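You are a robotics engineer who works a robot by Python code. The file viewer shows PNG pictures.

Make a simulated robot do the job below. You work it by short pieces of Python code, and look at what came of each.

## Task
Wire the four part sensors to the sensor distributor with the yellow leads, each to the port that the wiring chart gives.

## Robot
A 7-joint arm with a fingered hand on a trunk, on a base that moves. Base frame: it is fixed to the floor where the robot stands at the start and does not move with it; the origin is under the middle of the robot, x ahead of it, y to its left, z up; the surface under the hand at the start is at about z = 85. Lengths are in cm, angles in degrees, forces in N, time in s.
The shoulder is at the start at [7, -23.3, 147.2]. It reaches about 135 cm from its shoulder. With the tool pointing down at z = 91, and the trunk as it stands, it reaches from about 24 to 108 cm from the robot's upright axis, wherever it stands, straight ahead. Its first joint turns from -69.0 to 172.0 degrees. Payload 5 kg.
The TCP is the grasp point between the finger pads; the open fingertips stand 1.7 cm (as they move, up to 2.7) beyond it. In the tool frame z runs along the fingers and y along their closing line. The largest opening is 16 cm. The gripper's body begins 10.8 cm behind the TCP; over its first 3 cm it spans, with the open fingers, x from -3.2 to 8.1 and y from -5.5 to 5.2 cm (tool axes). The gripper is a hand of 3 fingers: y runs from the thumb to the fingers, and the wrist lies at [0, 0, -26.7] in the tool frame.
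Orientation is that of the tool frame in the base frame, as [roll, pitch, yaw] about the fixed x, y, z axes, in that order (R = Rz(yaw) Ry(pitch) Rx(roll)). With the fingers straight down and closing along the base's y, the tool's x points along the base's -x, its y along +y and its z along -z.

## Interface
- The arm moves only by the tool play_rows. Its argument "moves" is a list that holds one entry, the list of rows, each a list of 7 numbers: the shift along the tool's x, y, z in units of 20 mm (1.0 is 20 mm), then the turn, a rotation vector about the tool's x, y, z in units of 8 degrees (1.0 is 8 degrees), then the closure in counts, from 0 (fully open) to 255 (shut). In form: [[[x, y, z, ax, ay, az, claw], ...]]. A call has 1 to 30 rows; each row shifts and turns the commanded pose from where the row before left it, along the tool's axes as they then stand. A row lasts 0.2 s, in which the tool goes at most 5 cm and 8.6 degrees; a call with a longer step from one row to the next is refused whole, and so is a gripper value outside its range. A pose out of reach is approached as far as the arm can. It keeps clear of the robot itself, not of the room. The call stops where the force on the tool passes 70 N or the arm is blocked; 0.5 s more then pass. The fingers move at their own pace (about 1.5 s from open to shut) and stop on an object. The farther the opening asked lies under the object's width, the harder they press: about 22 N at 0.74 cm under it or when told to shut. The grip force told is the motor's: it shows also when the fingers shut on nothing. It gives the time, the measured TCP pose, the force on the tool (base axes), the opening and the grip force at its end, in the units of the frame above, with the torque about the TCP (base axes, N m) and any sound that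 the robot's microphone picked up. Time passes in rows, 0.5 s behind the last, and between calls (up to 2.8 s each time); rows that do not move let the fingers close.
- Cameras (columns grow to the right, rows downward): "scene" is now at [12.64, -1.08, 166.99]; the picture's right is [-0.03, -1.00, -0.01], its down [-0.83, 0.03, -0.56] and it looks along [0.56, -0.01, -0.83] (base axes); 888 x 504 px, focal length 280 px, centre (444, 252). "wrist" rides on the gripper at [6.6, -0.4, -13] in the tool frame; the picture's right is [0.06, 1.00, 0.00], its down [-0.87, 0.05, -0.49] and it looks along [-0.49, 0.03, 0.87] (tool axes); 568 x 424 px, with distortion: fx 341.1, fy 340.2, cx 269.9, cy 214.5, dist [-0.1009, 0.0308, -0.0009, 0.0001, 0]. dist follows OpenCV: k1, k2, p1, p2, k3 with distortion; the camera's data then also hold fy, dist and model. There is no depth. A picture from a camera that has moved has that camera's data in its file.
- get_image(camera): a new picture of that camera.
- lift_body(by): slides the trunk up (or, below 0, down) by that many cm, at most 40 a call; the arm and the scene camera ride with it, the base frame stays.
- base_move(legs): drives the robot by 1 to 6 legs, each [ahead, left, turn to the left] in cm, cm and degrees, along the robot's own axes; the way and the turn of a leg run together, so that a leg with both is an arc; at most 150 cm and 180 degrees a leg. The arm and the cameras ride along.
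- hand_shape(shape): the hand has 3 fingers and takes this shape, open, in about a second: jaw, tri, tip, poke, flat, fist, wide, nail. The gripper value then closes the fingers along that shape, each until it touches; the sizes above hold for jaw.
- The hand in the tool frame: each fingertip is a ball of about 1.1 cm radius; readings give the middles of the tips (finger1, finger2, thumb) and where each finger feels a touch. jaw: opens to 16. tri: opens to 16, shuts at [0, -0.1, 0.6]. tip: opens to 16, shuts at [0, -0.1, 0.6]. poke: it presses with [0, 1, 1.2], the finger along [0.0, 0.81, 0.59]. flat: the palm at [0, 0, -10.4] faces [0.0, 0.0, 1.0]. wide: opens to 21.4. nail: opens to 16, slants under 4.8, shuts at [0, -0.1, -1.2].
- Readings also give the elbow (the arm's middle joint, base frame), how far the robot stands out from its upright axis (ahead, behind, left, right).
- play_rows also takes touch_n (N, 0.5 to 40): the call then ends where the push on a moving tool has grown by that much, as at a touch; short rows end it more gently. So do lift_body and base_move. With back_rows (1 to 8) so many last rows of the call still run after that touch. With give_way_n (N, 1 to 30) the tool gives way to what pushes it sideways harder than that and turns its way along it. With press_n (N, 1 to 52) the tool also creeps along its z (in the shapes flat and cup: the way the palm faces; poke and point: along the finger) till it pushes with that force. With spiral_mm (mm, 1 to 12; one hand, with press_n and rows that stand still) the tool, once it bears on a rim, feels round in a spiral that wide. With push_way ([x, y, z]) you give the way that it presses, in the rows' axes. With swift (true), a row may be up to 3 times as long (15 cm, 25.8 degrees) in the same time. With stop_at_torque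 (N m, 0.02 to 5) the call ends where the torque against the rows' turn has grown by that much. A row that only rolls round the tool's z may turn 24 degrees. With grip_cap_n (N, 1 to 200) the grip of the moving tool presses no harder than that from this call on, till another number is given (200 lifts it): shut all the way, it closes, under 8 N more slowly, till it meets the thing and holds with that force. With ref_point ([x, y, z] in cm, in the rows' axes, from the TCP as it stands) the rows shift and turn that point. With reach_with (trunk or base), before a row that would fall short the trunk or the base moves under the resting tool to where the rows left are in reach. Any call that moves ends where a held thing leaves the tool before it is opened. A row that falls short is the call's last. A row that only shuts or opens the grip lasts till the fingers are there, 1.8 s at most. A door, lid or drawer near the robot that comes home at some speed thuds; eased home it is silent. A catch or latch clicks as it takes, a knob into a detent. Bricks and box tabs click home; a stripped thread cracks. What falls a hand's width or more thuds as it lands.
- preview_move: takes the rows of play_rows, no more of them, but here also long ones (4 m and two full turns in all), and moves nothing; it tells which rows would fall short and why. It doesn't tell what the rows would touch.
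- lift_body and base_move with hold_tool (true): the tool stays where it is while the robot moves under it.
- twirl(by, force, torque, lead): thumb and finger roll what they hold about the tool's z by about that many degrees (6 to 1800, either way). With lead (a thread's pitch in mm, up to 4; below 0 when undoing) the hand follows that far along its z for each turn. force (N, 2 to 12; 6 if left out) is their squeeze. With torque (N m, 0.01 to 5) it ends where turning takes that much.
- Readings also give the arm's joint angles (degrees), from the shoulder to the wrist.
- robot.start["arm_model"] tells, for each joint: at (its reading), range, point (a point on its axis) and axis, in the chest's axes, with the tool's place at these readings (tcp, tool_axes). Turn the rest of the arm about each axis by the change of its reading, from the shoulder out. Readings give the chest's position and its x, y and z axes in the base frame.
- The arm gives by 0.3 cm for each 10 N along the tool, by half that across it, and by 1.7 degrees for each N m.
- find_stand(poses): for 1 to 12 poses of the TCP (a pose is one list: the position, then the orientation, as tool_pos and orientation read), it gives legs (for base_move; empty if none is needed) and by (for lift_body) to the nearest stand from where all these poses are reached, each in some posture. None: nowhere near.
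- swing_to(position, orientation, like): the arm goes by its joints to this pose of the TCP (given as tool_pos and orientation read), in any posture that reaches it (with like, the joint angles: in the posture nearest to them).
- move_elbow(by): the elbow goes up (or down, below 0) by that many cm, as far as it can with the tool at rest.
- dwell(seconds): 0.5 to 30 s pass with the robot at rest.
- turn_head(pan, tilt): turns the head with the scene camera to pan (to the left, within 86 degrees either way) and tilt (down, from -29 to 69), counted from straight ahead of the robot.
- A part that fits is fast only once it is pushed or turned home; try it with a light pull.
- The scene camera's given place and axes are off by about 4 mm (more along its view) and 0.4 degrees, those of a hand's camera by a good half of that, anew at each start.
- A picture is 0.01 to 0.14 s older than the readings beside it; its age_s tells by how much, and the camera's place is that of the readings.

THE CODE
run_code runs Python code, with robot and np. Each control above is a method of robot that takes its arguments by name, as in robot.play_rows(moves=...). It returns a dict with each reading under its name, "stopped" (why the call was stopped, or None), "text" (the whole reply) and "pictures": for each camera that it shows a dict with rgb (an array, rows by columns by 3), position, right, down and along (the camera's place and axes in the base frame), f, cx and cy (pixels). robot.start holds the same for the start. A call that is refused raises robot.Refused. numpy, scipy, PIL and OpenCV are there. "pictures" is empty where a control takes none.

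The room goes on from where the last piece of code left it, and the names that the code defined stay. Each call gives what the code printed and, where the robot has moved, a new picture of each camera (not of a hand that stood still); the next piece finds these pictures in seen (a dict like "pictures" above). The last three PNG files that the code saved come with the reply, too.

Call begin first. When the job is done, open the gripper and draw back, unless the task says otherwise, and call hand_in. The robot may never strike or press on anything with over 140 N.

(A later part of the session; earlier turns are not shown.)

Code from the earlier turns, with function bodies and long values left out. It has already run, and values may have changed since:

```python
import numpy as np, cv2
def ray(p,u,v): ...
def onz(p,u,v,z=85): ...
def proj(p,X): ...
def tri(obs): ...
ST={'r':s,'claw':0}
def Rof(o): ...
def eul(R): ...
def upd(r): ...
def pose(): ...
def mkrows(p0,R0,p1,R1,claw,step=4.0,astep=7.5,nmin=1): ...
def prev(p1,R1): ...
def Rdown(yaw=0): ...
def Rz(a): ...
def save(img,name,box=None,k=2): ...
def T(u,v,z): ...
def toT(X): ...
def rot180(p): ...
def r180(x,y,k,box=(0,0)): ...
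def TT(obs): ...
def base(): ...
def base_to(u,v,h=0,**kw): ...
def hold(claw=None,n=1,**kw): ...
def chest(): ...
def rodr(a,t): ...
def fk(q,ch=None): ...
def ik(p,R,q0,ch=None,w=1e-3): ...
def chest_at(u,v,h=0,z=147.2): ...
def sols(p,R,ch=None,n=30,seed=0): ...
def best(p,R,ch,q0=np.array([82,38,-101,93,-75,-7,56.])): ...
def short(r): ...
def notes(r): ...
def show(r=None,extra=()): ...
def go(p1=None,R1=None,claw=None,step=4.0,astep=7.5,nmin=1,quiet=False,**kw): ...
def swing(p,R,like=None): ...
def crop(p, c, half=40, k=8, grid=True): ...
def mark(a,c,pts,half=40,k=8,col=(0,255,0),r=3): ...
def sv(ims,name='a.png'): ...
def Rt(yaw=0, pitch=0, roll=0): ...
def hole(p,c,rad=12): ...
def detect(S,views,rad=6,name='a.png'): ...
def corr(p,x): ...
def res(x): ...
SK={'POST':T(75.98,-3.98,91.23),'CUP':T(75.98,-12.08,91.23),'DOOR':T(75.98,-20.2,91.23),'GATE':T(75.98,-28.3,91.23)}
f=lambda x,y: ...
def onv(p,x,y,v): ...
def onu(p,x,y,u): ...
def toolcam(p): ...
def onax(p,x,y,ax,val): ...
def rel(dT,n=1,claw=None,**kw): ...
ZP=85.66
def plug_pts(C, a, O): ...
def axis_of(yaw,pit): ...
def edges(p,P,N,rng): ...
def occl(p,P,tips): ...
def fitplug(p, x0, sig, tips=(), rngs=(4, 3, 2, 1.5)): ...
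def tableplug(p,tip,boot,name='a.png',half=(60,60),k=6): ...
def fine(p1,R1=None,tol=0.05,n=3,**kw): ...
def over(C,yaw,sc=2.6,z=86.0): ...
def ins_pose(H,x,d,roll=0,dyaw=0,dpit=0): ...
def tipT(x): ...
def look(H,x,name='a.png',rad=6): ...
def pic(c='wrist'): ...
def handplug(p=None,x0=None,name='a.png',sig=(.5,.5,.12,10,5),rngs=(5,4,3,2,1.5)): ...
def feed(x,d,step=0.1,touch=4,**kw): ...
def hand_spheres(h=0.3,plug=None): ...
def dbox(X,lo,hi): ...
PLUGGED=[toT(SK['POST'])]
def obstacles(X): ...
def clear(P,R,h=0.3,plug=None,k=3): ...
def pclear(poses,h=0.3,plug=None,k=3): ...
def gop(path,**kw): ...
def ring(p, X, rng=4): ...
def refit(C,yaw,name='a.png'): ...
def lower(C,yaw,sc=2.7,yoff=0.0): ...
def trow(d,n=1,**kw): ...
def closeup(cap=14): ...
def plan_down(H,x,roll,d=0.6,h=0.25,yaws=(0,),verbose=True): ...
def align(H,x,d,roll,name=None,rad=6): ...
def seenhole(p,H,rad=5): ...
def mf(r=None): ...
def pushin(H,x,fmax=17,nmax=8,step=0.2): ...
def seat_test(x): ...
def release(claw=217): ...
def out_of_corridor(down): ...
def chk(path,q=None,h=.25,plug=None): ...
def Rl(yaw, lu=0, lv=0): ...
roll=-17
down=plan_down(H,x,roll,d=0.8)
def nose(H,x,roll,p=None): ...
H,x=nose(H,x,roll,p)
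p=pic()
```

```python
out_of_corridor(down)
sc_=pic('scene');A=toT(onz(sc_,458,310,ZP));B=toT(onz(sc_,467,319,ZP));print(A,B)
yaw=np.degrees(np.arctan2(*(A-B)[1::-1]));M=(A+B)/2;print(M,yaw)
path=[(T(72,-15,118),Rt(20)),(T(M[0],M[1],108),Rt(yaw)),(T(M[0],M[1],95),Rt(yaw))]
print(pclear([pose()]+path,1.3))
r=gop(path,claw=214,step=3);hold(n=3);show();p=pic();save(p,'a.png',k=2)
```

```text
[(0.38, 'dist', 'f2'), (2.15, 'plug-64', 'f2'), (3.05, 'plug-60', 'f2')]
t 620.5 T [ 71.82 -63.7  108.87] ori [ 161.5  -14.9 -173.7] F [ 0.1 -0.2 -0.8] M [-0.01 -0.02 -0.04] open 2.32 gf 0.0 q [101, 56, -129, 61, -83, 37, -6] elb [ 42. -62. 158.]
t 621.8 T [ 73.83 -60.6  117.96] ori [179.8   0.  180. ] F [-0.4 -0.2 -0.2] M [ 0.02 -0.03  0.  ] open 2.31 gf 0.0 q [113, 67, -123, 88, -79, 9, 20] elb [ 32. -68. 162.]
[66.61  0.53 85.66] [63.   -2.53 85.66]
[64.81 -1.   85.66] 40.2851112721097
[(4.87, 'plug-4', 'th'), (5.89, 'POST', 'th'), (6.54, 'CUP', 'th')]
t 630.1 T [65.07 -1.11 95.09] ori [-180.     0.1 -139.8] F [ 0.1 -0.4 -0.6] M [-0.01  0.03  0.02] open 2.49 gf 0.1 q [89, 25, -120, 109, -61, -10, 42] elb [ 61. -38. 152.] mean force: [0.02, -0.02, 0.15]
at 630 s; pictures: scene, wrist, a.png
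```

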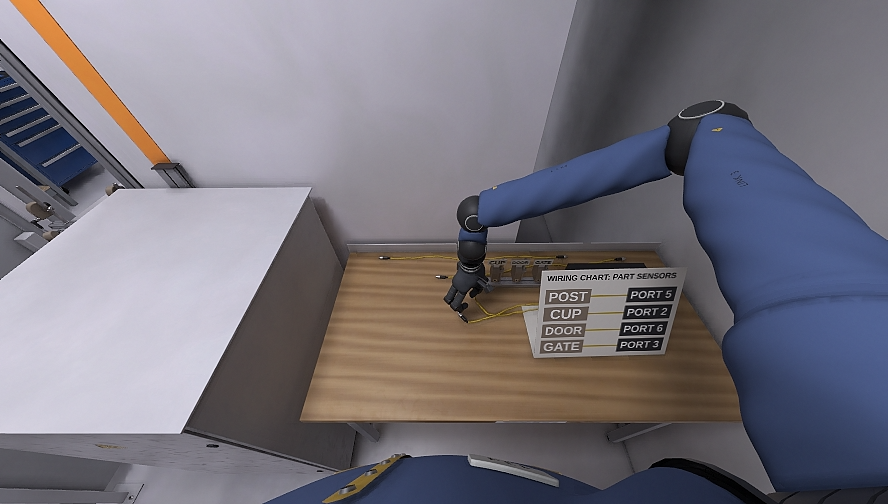

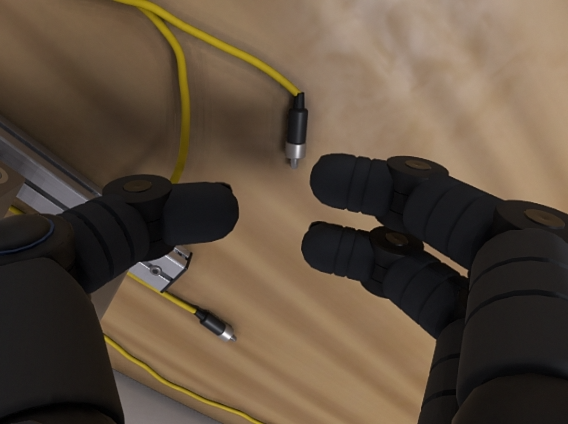

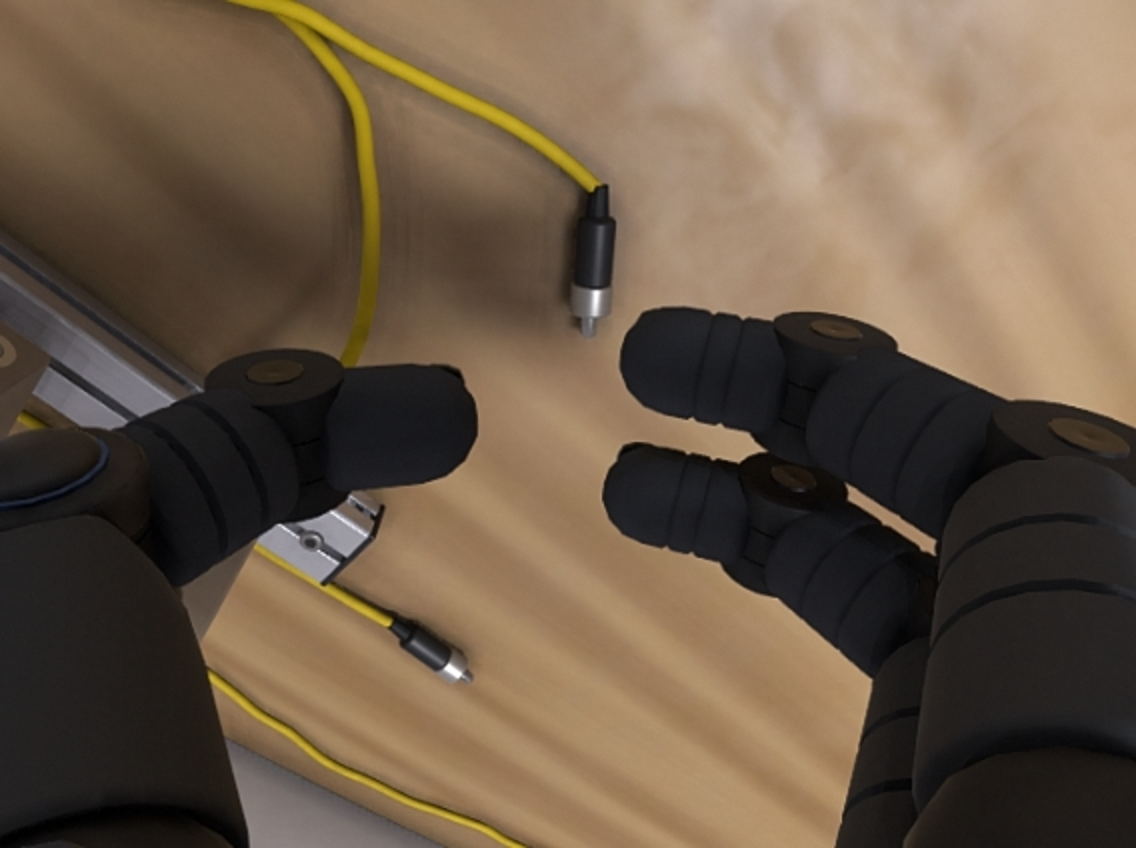

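```python
C,yaw=tableplug(p,(294,168),(300,92),None)
g=C-2.5*axis_of(yaw,0);print(clear(T(g[0],g[1],84.9),Rt(yaw),1.25,k=4))
C,yaw=lower(C,yaw,2.55,0.15)
P,R=pose();ct=R.T@(T(*C)-P)
if -2.7<ct[0]<-2.3 and abs(ct[1]+0.15)<0.3 and not ST['r']['stopped']:
    x=closeup()
```

```text
plug collar [65.02  1.15 85.66] yaw 42.0 err 0.12 len 5.19
[(0.04, 'table', 'f1'), (1.22, 'plug-4', 'th'), (6.48, 'POST', 'th'), (7.67, 'rail', 'th')]
plug [65.05  1.08 85.7 ] 41.4 err 0.26 in tool [-2.51 -0.22  0.43]
t 640.2 T [62.93 -0.46 85.25] ori [ 179.9   -0.3 -139. ] F [-0.9  0.6 -0.4] M [ 0.02 -0.01 -0.02] open 2.57 gf 0.1 q [81, 23, -122, 103, -57, -16, 37] elb [ 60. -36. 145.] mean force: [-0.26, -0.53, -0.13]
t 642.7 T [62.97 -0.49 84.85] ori [-180.    -0.3 -138.8] F [-0.7  0.4  1.8] M [-0.01 -0.04  0.02] open 2.58 gf 0.0 q [81, 23, -122, 103, -57, -16, 37] elb [ 60. -36. 144.] mean force: [-0.24, 0.16, 0.94] touch: [[1.01, 1.83, -0.17], [-1.96, 1.78, -0.25], -]
plug [64.86  1.14 85.7 ] 43.5 err 0.22 in tool [-2.56 -0.06 -0.92]
t 645.5 T [63.05 -0.49 84.87] ori [ 179.9   -0.2 -139. ] F [-0.6  0.7  2.8] M [0.01 0.02 0.05] open 0.49 gf 13.7 q [81, 23, -122, 103, -57, -16, 37] elb [ 60. -36. 144.] mean force: [-0.72, 0.65, 2.53] touch: [[1.5, 0.36, -0.99], [-1.55, 0.42, -0.85], [-0.1, -0.63, -1.1]]
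fingertips [[1.46, 1.05, -1.18], [-1.52, 1.09, -1.17], [-0.05, -1.63, -1.37]]
t 647.4 T [63.06 -0.55 87.7 ] ori [ 179.9   -0.2 -139. ] F [-0.1  0.1 -0.3] M [-0.03 -0.01  0.  ] open 0.39 gf 13.8 q [82, 23, -121, 105, -59, -15, 38] elb [ 60. -37. 146.] mean force: [0.09, -0.12, 0.09] touch: [[1.51, 0.3, -0.81], [-1.64, 0.41, -1.0], [-0.17, -0.67, -1.1]]
fingertips [[1.46, 1.05, -1.18], [-1.52, 1.09, -1.17], [0.04, -1.5, -1.37]]
in hand [ -2.46  -0.47  -0.94 185.27  -0.26] tip [-3.45 -0.56 -0.95] err 0.04
at 647 s; pictures: scene, wrist, a.png
```

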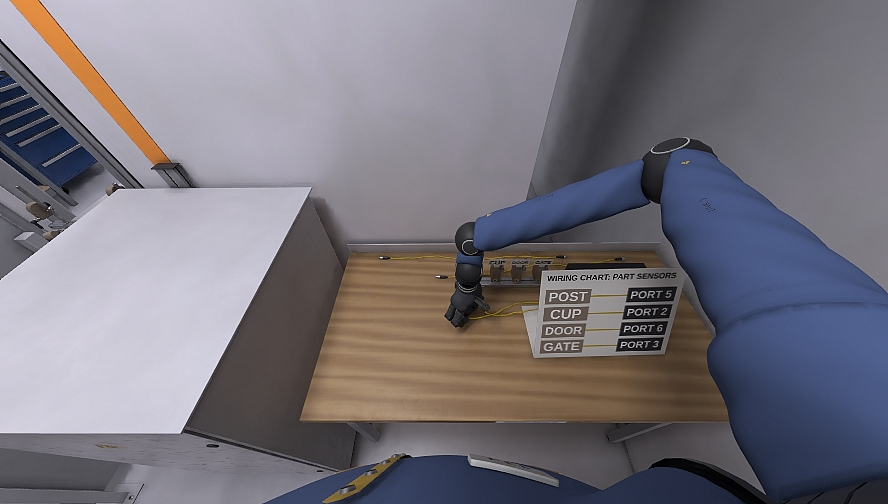

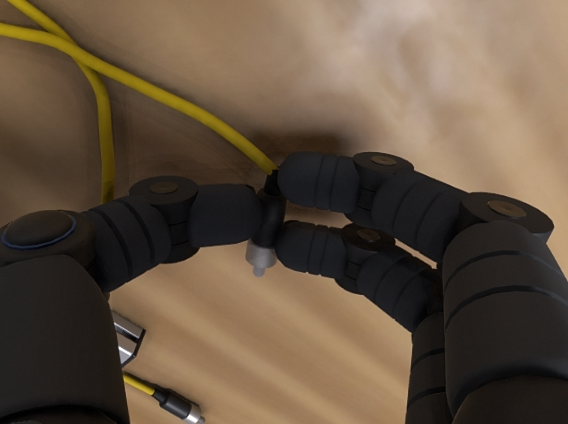

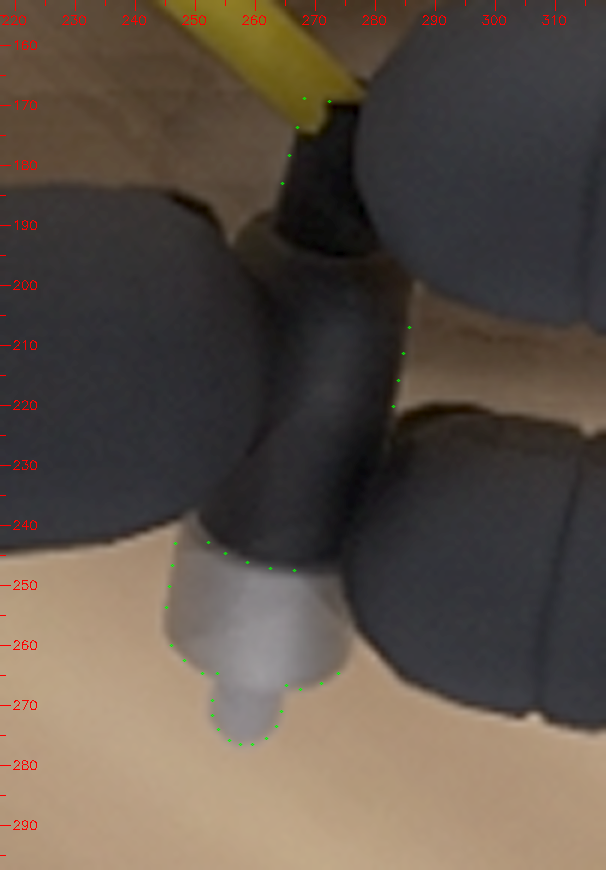

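```python
H=SK['DOOR']
P1,R1=ins_pose(H,x,1.0,0)
path=[(T(62,-3,96),Rt(25)),(T(67,-11,96),Rt(5)),(T(70.8,-19,93),R1),(P1,R1)]
print(pclear([pose()]+path,.25,x))
r=gop(path,step=0.8,astep=3,touch_n=3);hold(n=3);show()
p,a=look(H,x)
```

```text
[(0.46, 'chart', 'cam'), (1.02, 'DOOR', 'pin'), (2.2, 'CUP', 'f2')]
t 662.4 T [ 71.5  -20.13  90.41] ori [-179.8   -0.6 -174.6] F [-0.3  0.2 -1.1] M [-0.    0.02 -0.03] open 0.38 gf 9.9 q [85, 40, -119, 100, -59, -9, 53] elb [ 53. -51. 149.] mean force: [0.24, -0.11, -0.25] touch: [[1.58, 0.27, -0.42], [-1.61, 0.36, -1.01], [-0.15, -0.66, -0.89]]
hole seen at [ 75.98 -20.1   91.32] expected [ 75.98 -20.2   91.23]
tip [ 75.   -20.36  91.32]
at 662 s; pictures: scene, wrist, a.png
```

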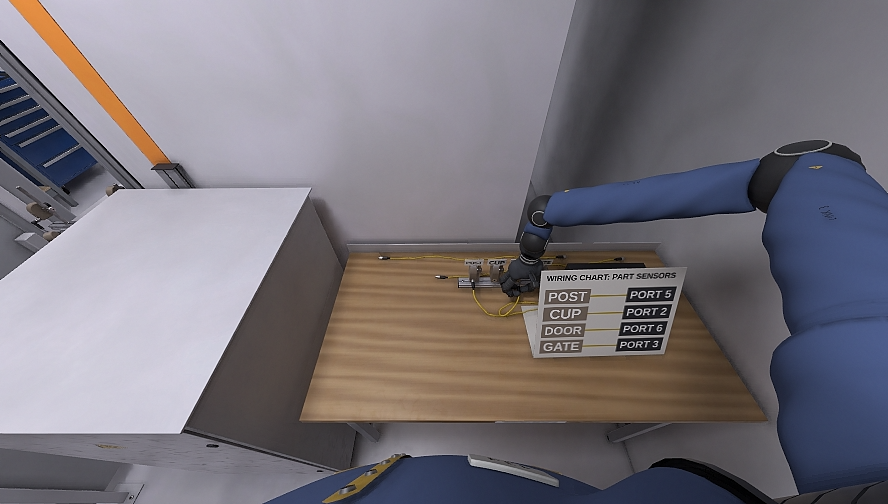

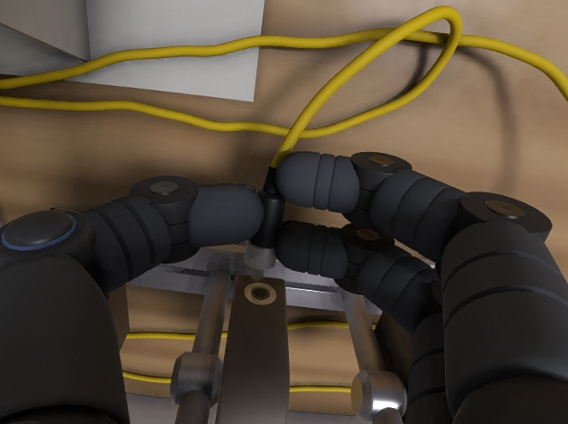

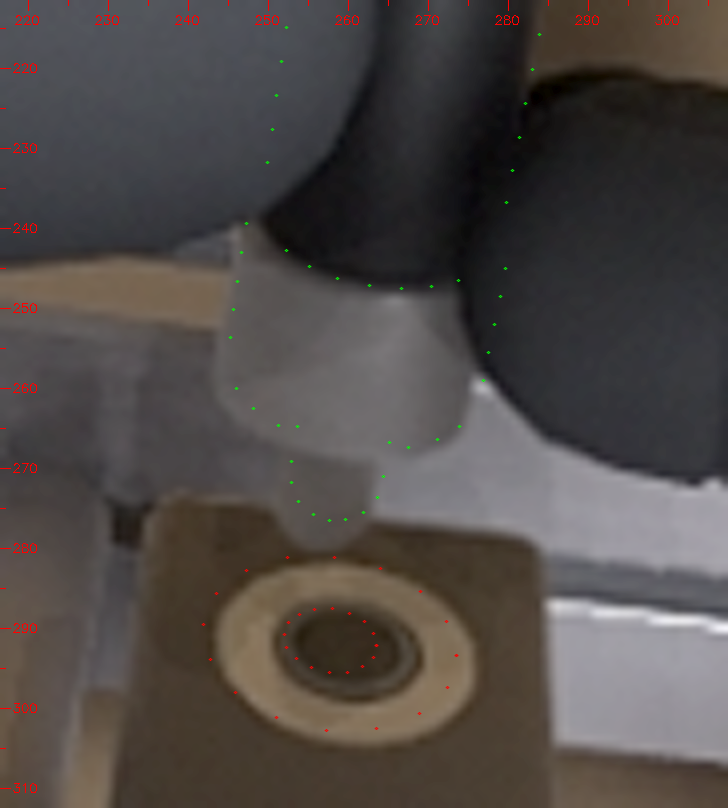

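```python
x=handplug(p,x0=np.array([-2.53,-0.52,-1.05,185.8,-6]),name='b.png',sig=(.3,.3,.06,4,2),rngs=(2,2,1.5,1.5))
H,x=nose(H,x,0,p)
```

```text
in hand [ -2.54  -0.54  -1.07 186.24  -7.39] tip [-3.52 -0.65 -1.2 ] err 0.17
in hand [ -2.54  -0.54  -1.08 186.25  -7.64] tip [-3.52 -0.65 -1.21] err 0.19
hole seen at [ 75.98 -19.92  91.13] expected [ 75.98 -20.1   91.32]
tip [ 75.51 -20.2   91.19]
left [ 0.25 -0.15 -0.13]
F [0.13 0.2  0.02]
hole seen at [ 75.98 -20.05  91.4 ] expected [ 75.98 -19.92  91.13]
tip [ 75.93 -19.98  91.04]
at 670 s; pictures: scene, wrist, b.png, a.png
```

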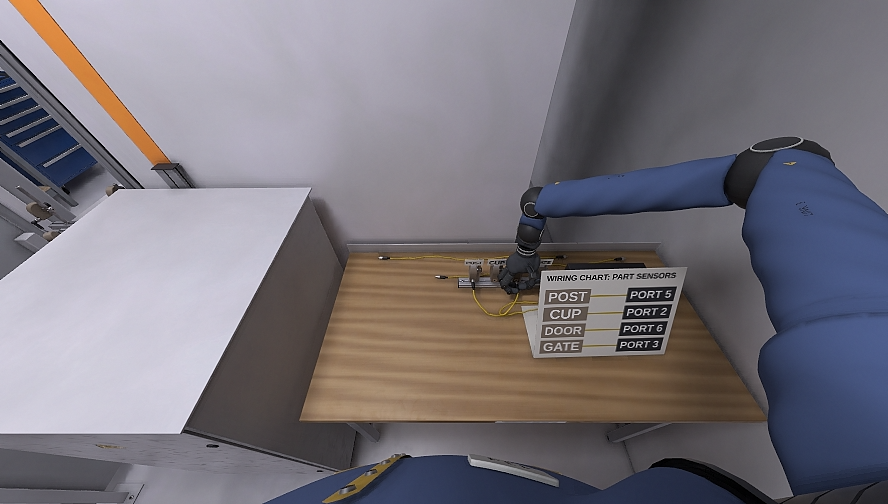

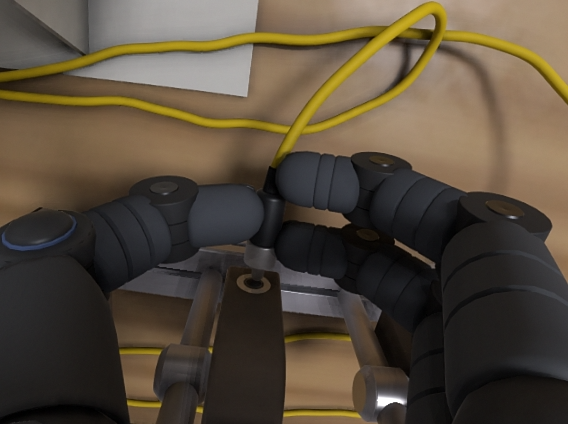

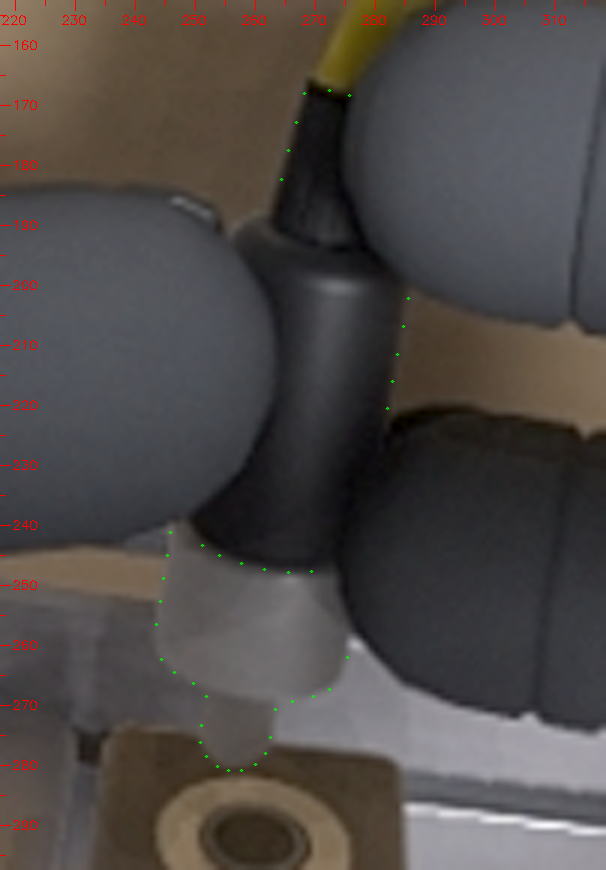

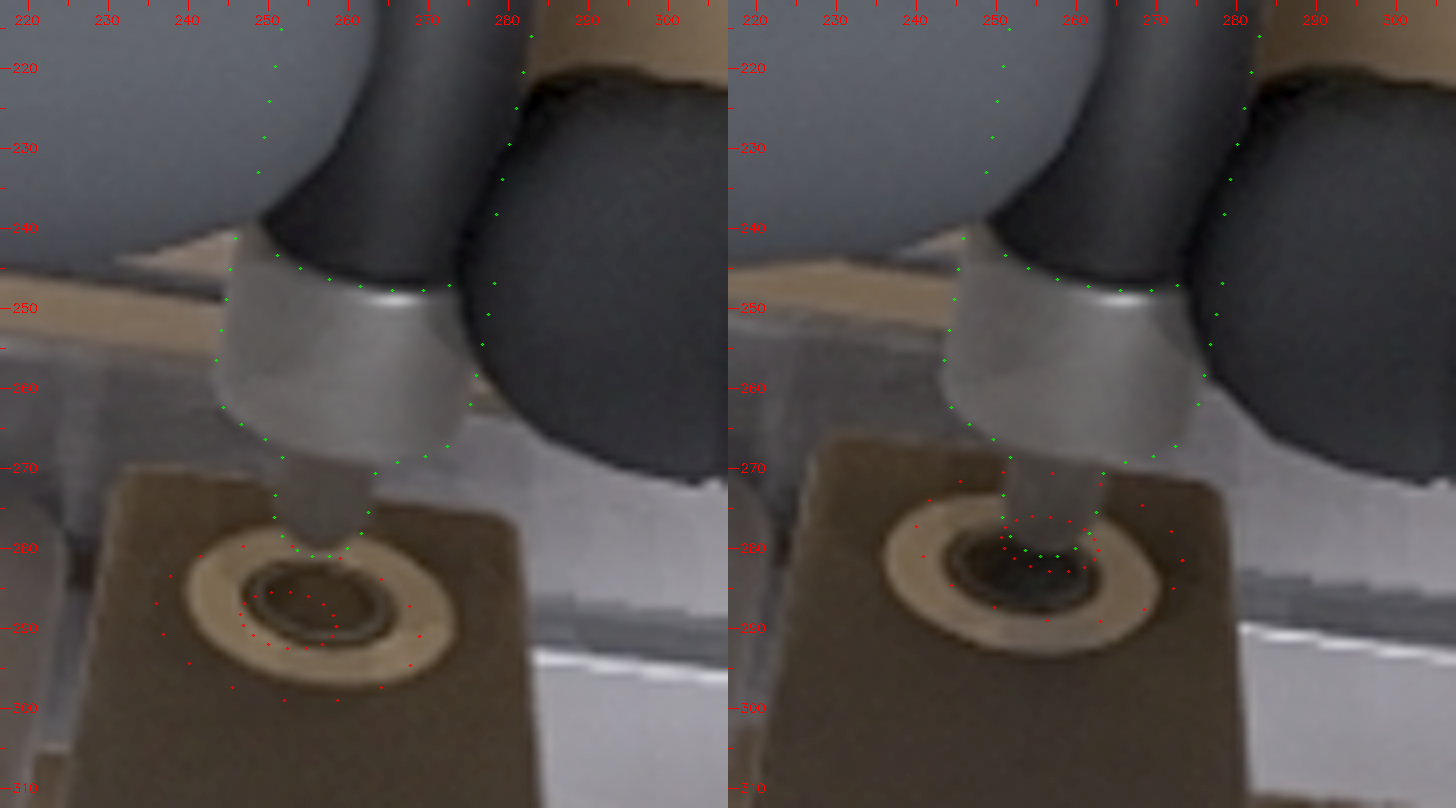

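```python
H=T(75.98,-20.15,91.25)
rel([0,-0.15,0.18],2);hold(n=3);print(mf());p,a1=look(H,x,None)
r=rel([0.12,0,0],2,touch_n=2.5);hold(n=3);print(mf());p,a2=look(H,x,None);sv([a1,a2])
```

```text
[ 0.07 -0.   -0.01]
hole seen at [ 75.98 -20.08  91.45] expected [ 75.98 -20.15  91.25]
tip [ 75.88 -20.14  91.27]
[-2.25 -0.18  0.99]
hole seen at [ 75.98 -20.03  91.12] expected [ 75.98 -20.15  91.25]
tip [ 76.08 -20.13  91.3 ]
at 674 s; pictures: scene, wrist, a.png
```

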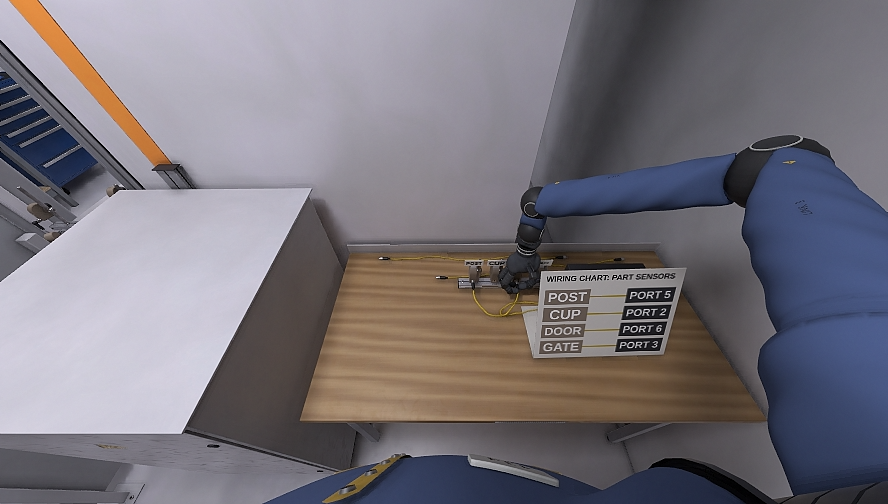

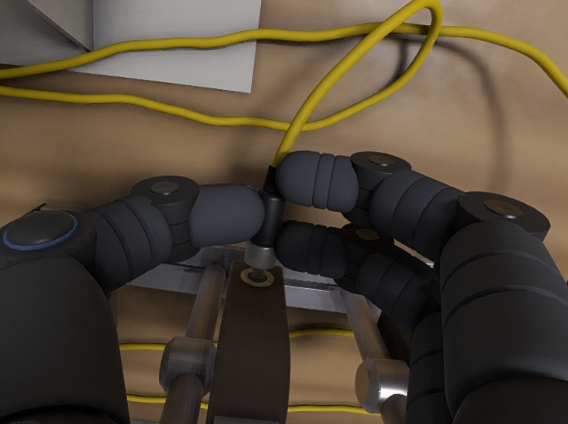

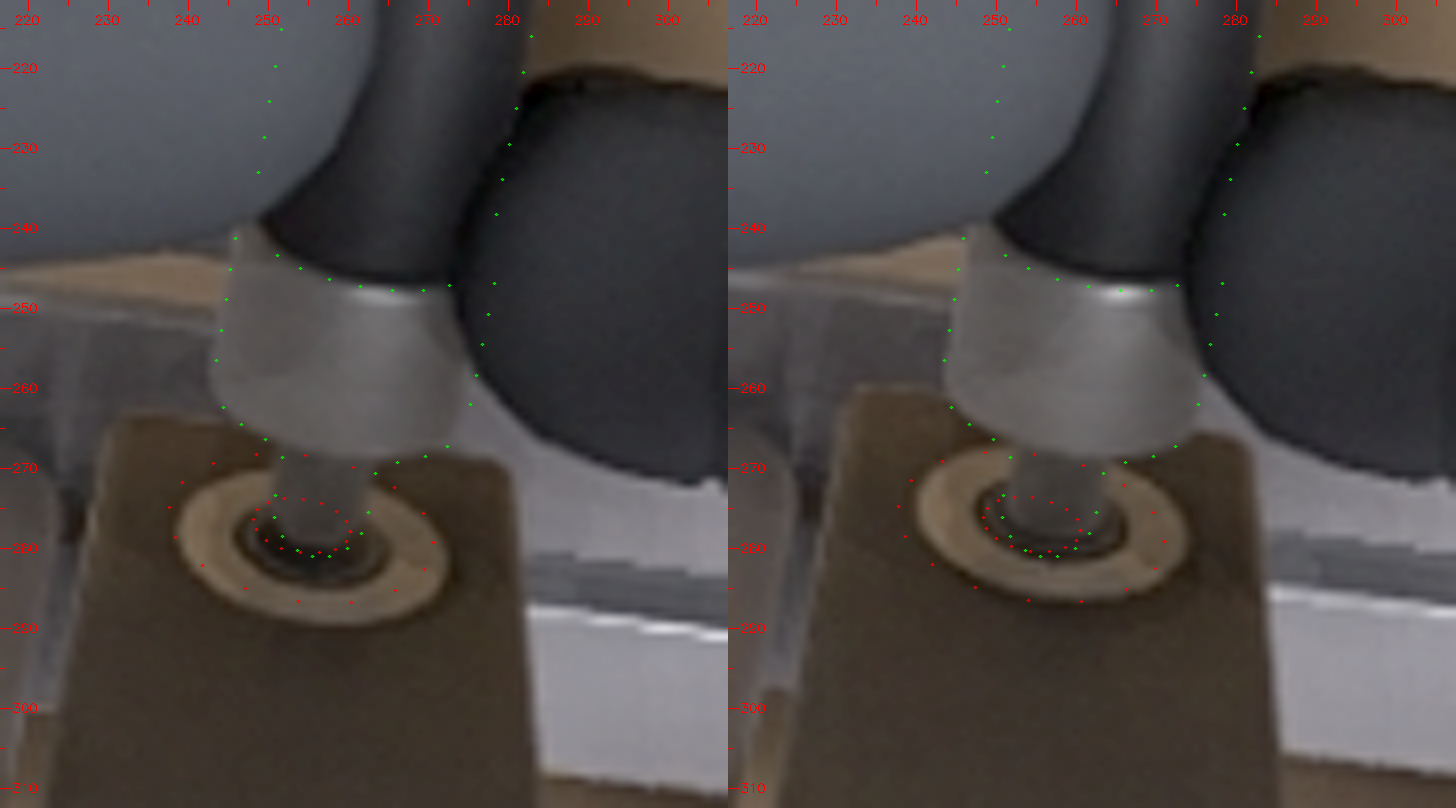

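```python
ok=pushin(H,x)
if ok:
    seat_test(x);release(214);PLUGGED.append(toT(H));hold(n=2);p=pic();save(rot180(p),'b.png',k=2)
```

```text
tip [ 76.27 -20.19  91.22] F [-3.18  0.28  1.18] gf 14.1 0.24 [[1.6, 0.25, -0.18], [-1.54, 0.36, -0.99], [-0.14, -0.7, -0.7]] []
tip [ 76.26 -20.18  91.34] F [-4.98 -0.03  0.55] gf 13.8 0.22 [[1.48, 0.3, -0.23], [-1.74, 0.44, -0.94], [-0.21, -0.67, -0.76]] []
tip [ 76.56 -20.26  91.33] F [-8.63  0.21  1.12] gf 13.8 0.2 [[1.45, 0.26, -0.2], [-1.58, 0.41, -0.88], [-0.04, -0.73, -0.68]] []
tip [ 76.74 -20.23  91.33] F [-11.65   0.8    1.19] gf 14.0 0.18 [[1.47, 0.34, -0.17], [-1.54, 0.53, -0.87], [-0.07, -0.77, -0.58]] []
tip [ 76.84 -20.16  91.33] F [-9.42  0.64  1.49] gf 14.1 0.17 [[1.39, 0.35, -0.11], [-1.54, 0.56, -0.9], [-0.06, -0.76, -0.64]] []
tip [ 77.   -20.12  91.38] F [-11.43  -0.13   1.13] gf 14.5 0.17 [[1.32, 0.24, -0.06], [-1.69, 0.4, -0.95], [-0.19, -0.68, -0.61]] ['heard: snap']
seat [ 77.01 -20.13  91.38] [-12.61   0.87   1.64] []
pull [ 77.   -20.13  91.4 ] [-7.57  1.09  0.64] []
pull [ 76.96 -20.02  91.46] [-1.76 -0.05 -0.08] []
pull [ 76.95 -20.01  91.44] [-0.99 -0.27  0.77] []
pull [ 76.92 -20.    91.43] [2.21 0.18 1.25] []
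pull [ 76.91 -20.02  91.43] [3.18 1.79 0.87] []
rest [ 76.92 -20.05  91.43] [-2.42  1.25  0.04]
t 694.7 T [ 73.39 -20.01  90.59] ori [ 179.5   -7.6 -173.8] F [ 0.1 -0.6  0.3] M [-0.02 -0.02 -0.03] open 2.57 gf 0.0 q [85, 36, -118, 92, -63, 1, 49] elb [ 55. -48. 149.] mean force: [-0.52, -0.37, 0.21] touch: [-, -, [-1.32, -7.03, -5.26]]
t 697.1 T [ 73.2  -19.97  93.11] ori [ 179.3   -7.6 -173.9] F [-0.1 -0.3 -0.4] M [ 0.01  0.04 -0.04] open 2.57 gf 0.0 q [86, 37, -118, 94, -65, 1, 50] elb [ 55. -49. 151.]
at 698 s; pictures: scene, wrist, a.png, b.png
```

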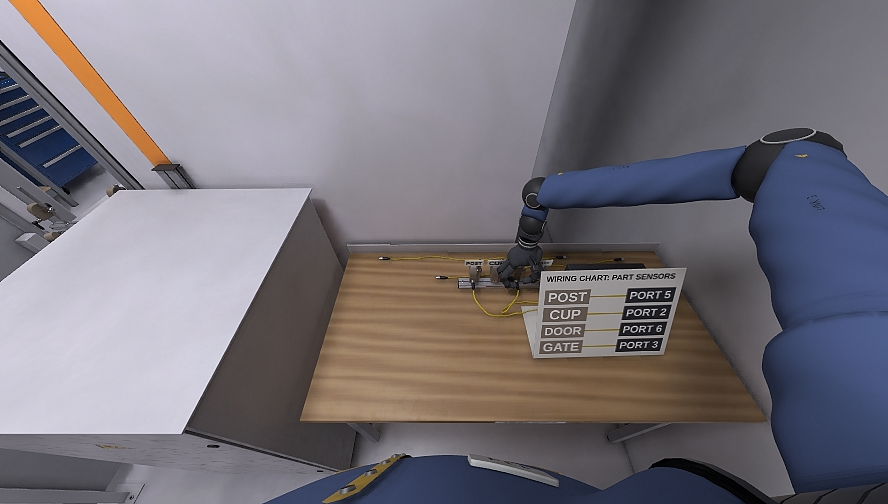

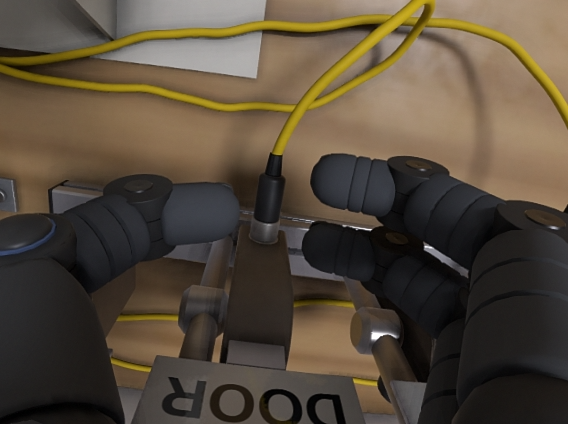

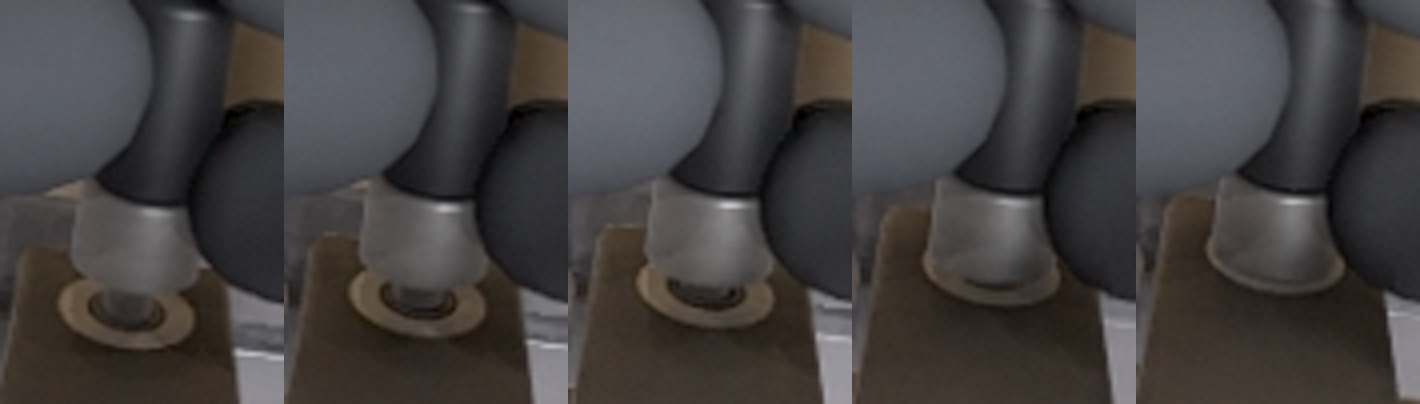

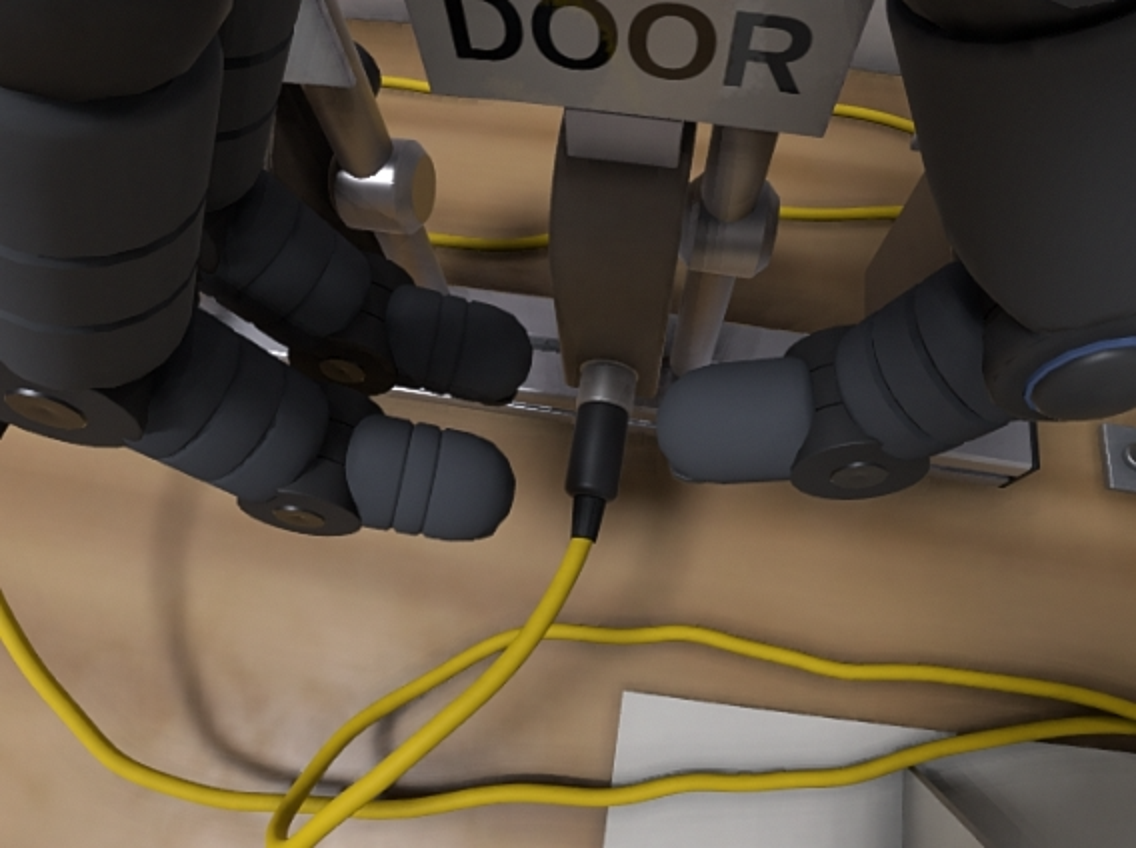

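```python
path=[(T(71,-17,100),Rt(3,-6)),(T(70,-8,110),Rt(30)),(T(78,0,112),Rt(90))]
print(pclear([pose()]+path,1.25))
r=gop(path,step=2,astep=6);show()
r=base_to(1,17,0);hold(n=2)
LIFT=[(T(82,20,97),Rl(90,0,-8)),(T(80,34,115),Rl(90,-12,-20)),(T(78,38,135),Rl(90,-20,-33)),(T(76,40,150),Rl(90,-25,-38)),(T(72,32,164),Rl(75,-35,-35)),(T(66,30,166),Rl(20,-42,-25)),(T(64,36,166),Rl(-30,-42,-22)),(T(63,30,150),Rl(-40,-30,-18)),(T(63,8,130),Rl(-45,-15,-8)),(T(66,-12,118),Rl(-45,-5,0))]
chk(LIFT,plug=x)
```

```text
[(0.02, 'CUP', 'f2'), (0.08, 'GATE', 'th'), (0.97, 'DOOR', 'f2')]
t 703.6 T [ 78.04   0.07 111.95] ori [179.9   0.  -90. ] F [-0.1  0.6 -0.7] M [ 0.03  0.   -0.01] open 2.57 gf 0.0 q [103, 22, -118, 99, -66, 8, -14] elb [ 61. -35. 165.]
base (array([ 0.94, 17.43]), -0.1999999999999993) None
   [82. 20. 97.] 29 [  90.   16. -118.   84.  -55.    5.  -21.] [ 63. -18. 152.]
   [ 80.  34. 115.] 36 [ 100.   15. -111.   99.  -48.   -3.   -7.] [ 63. -17. 162.]
   [ 78.  38. 135.] 35 [106.  22. -99. 109. -49.  -7.  -1.] [ 60. -23. 168.]
   [ 76.  40. 150.] 33 [113.  22. -92. 111. -51.  -5.   4.] [ 57. -24. 175.]
   [ 72.  32. 164.] 26 [126.  29. -89. 118. -58.  -2.  24.] [ 49. -30. 185.]
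   [ 66.  30. 166.] 20 [139.  25. -93. 124. -64.  -2.  89.] [ 43. -26. 194.]
   [ 64.  36. 166.] 23 [145.  16. -98. 121. -61.   1. 144.] [ 40. -18. 199.]
   [ 63.  30. 150.] 16 [128.  21. -94. 128. -68.  -1. 153.] [ 51. -22. 187.]
   [ 63.   8. 130.] 11 [ 112.   40. -101.  133.  -73.   -2.  139.] [ 51. -39. 170.]
   [ 66. -12. 118.] 19 [ 117.   49. -128.  123.  -65.    1.  114.] [ 44. -46. 170.]
[(6.6, 'back', 'th'), (8.5, 'chart', 'th'), (9.5, 'cab', 'pin')]
at 706 s; pictures: scene, wrist
```

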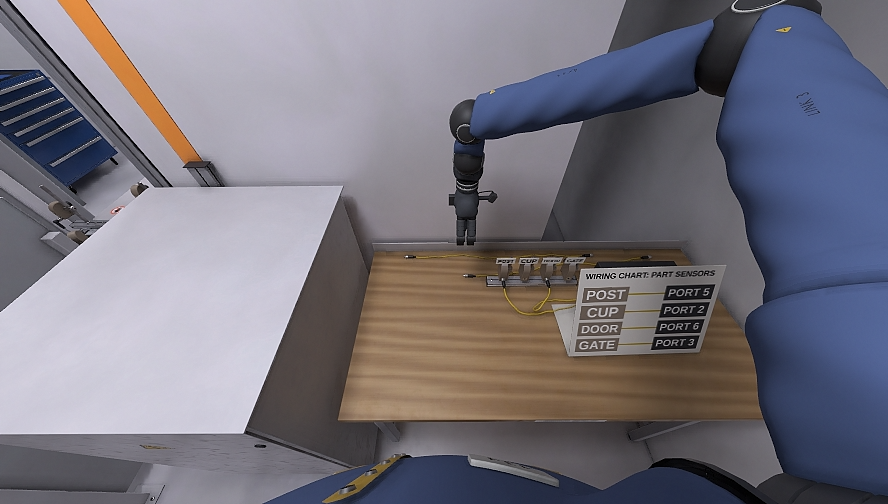

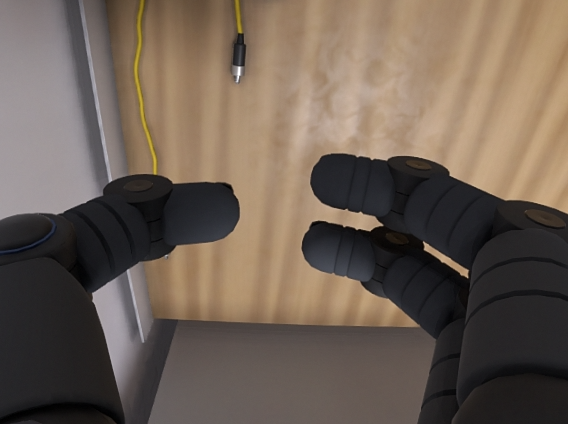

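```python
upd(robot.turn_head(pan=10,tilt=-25));save(pic('scene'),'b.png',k=1);upd(robot.turn_head(pan=0,tilt=42))
p=pic();C,yaw=tableplug(p,(237.5,82),(240.5,33),None)
g=C-2.55*axis_of(yaw,0)
path=[(T(g[0],g[1]+1,100),Rt(yaw)),(T(g[0],g[1],91),Rt(yaw))];print(pclear([pose()]+path+[(T(g[0],g[1],84.9),Rt(yaw))],1.25,k=4))
r=gop(path,claw=214,step=2);hold(n=3)
C,yaw,a=refit(C,yaw,None)
C,yaw=lower(C,yaw,2.6,0.15)
P,R=pose();ct=R.T@(T(*C)-P)
if -2.72<ct[0]<-2.42 and abs(ct[1]+0.15)<0.3 and not ST['r']['stopped']:
    x=closeup()
```

```text
plug collar [81.71  9.34 85.65] yaw 86.9 err 0.21 len 4.96
[(0.04, 'table', 'f1'), (1.52, 'POST', 'cam'), (3.34, 'rail', 'f1'), (4.73, 'lip', 'th')]
plug [81.67  9.32 85.66] 86.5 err 0.16 in tool [-2.78 -0.31  5.23]
plug [81.72  9.26 85.69] 86.3 err 0.3 in tool [-2.71 -0.15  0.4 ]
t 721.8 T [81.53  6.87 84.94] ori [-180.     0.2  -93.8] F [-1.2  0.4 -0.4] M [ 0.02 -0.02  0.  ] open 2.57 gf 0.1 q [84, 19, -124, 80, -53, 0, -24] elb [ 61. -21. 147.] mean force: [0.12, -0.15, -0.1]
t 723.3 T [81.36  6.77 84.75] ori [179.9   0.2 -93.8] F [-0.7 -0.1  2.6] M [0.01 0.05 0.  ] open 2.6 gf 0.0 q [84, 19, -124, 80, -53, 0, -24] elb [ 62. -22. 147.] mean force: [-0.93, 0.12, 3.12] touch: [[1.87, 1.81, -0.08], [-1.29, 1.81, -0.16], -]
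plug [81.73  9.39 85.73] 86.4 err 0.24 in tool [-2.67 -0.19 -0.79]
t 726.2 T [81.35  6.72 84.72] ori [-180.     0.2  -93.8] F [ 0.1 -0.8  2.7] M [0.02 0.   0.02] open 0.45 gf 14.5 q [84, 19, -124, 80, -53, 0, -24] elb [ 62. -22. 147.] mean force: [0.17, -0.26, 2.33] touch: [[1.41, 0.26, -0.87], [-1.59, 0.54, -0.75], [-0.09, -0.78, -1.05]]
fingertips [[1.54, 0.95, -1.2], [-1.51, 1.24, -1.18], [0.03, -1.56, -1.38]]
t 728.9 T [81.46  6.52 87.82] ori [-180.     0.2  -93.8] F [-0.1 -0.5  0.6] M [-0.03 -0.02 -0.01] open 0.41 gf 13.9 q [86, 20, -123, 82, -55, 0, -23] elb [ 61. -22. 149.] mean force: [0.03, 0.19, 0.4] touch: [[1.4, 0.23, -0.86], [-1.55, 0.49, -0.93], [-0.17, -0.85, -1.01]]
fingertips [[1.54, 0.95, -1.2], [-1.41, 1.12, -1.09], [0.03, -1.56, -1.38]]
in hand [ -2.66  -0.48  -0.96 183.64   1.32] tip [-3.66 -0.55 -0.93] err 0.07
at 729 s; pictures: scene, wrist, b.png, a.png
```

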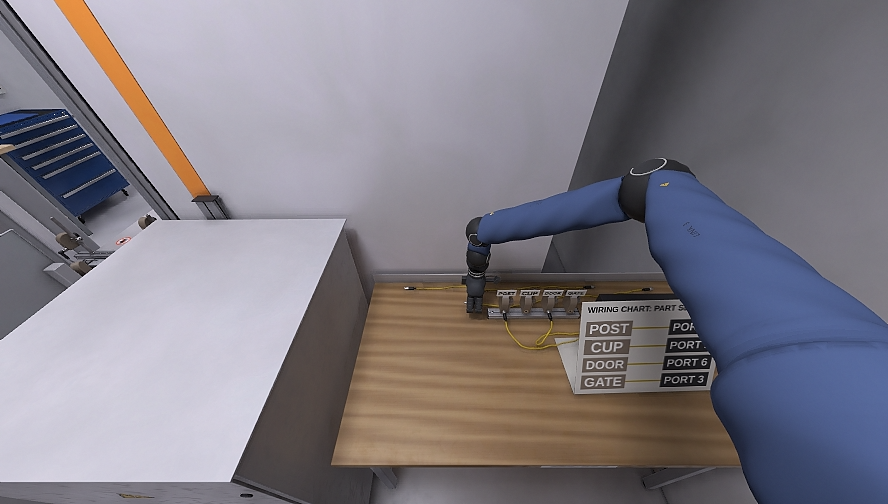

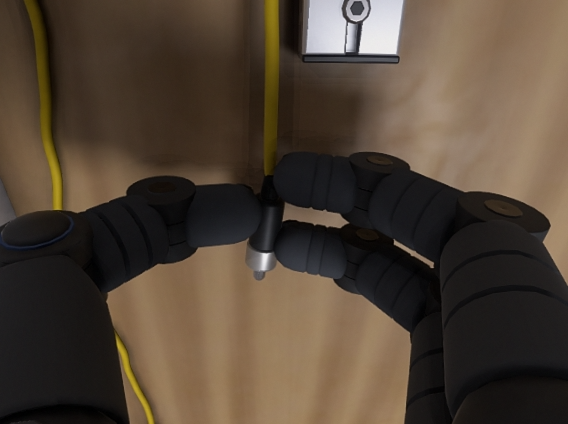

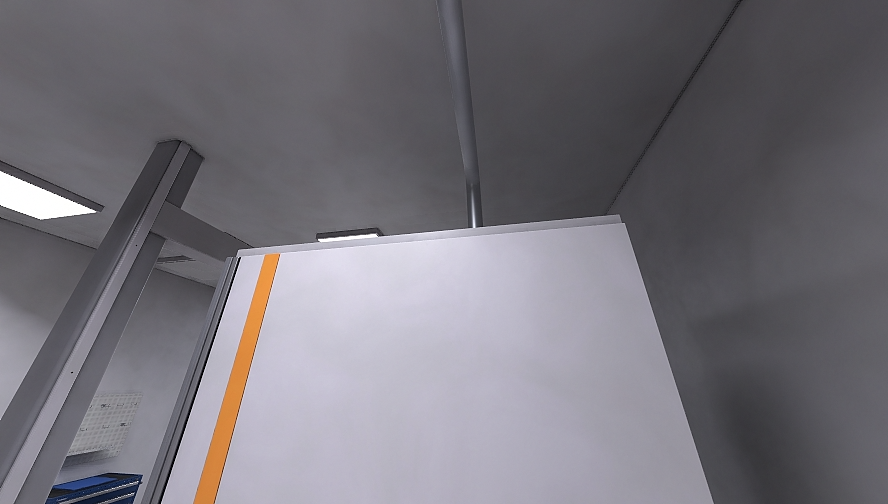

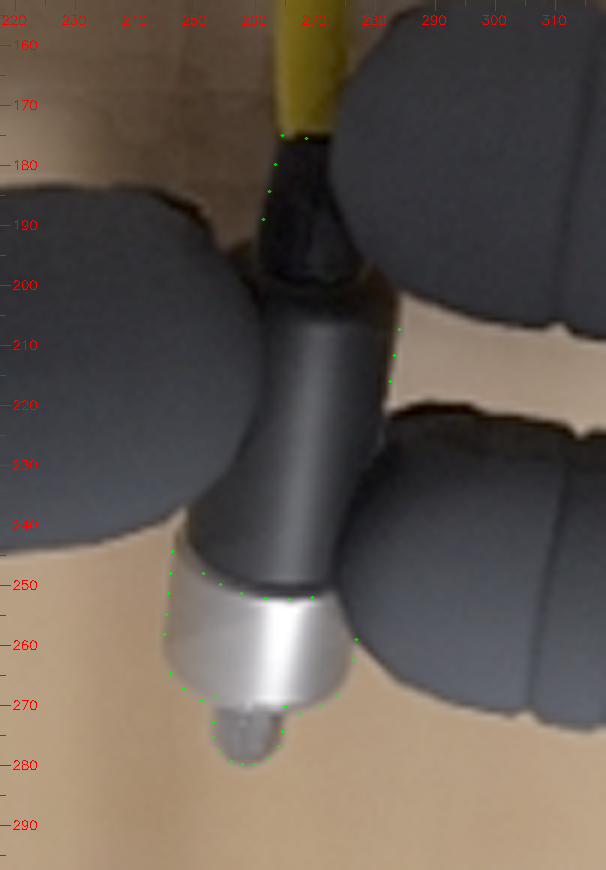

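```python
LIFT[0]=(T(85,22,96),Rl(90,-3,-8));LIFT[1]=(T(85,35,113),Rl(90,-15,-20));LIFT[2]=(T(84,39,135),Rl(90,-25,-30));LIFT[3]=(T(80,40,150),Rl(90,-28,-36))
print(pclear([pose()]+LIFT[:5],.25,x))
r=gop(LIFT[:4],step=1.0,astep=3,touch_n=3);hold(n=3);show()
x=handplug(x0=x,rngs=(4,3,2,1.5),name='b.png')
```

```text
[(1.77, 'POST', 'cam'), (2.95, 'table', 'f1'), (3.37, 'rail', 'f1')]
t 763.8 T [ 79.98  39.77 150.08] ori [-147.8   34.6  -80.1] F [ 0.2  0.6 -0.7] M [ 0.02 -0.03 -0.04] open 0.34 gf 14.4 q [113, 20, -92, 107, -52, -7, 2] elb [ 58. -23. 175.] mean force: [0.16, -0.26, 0.12] touch: [[1.42, 0.23, -0.52], [-1.64, 0.35, -1.01], [-0.14, -0.65, -1.06]]
in hand [ -2.74  -0.52  -0.98 184.19  -2.06] tip [-3.74 -0.59 -1.02] err 0.21
at 764 s; pictures: scene, wrist, b.png
```

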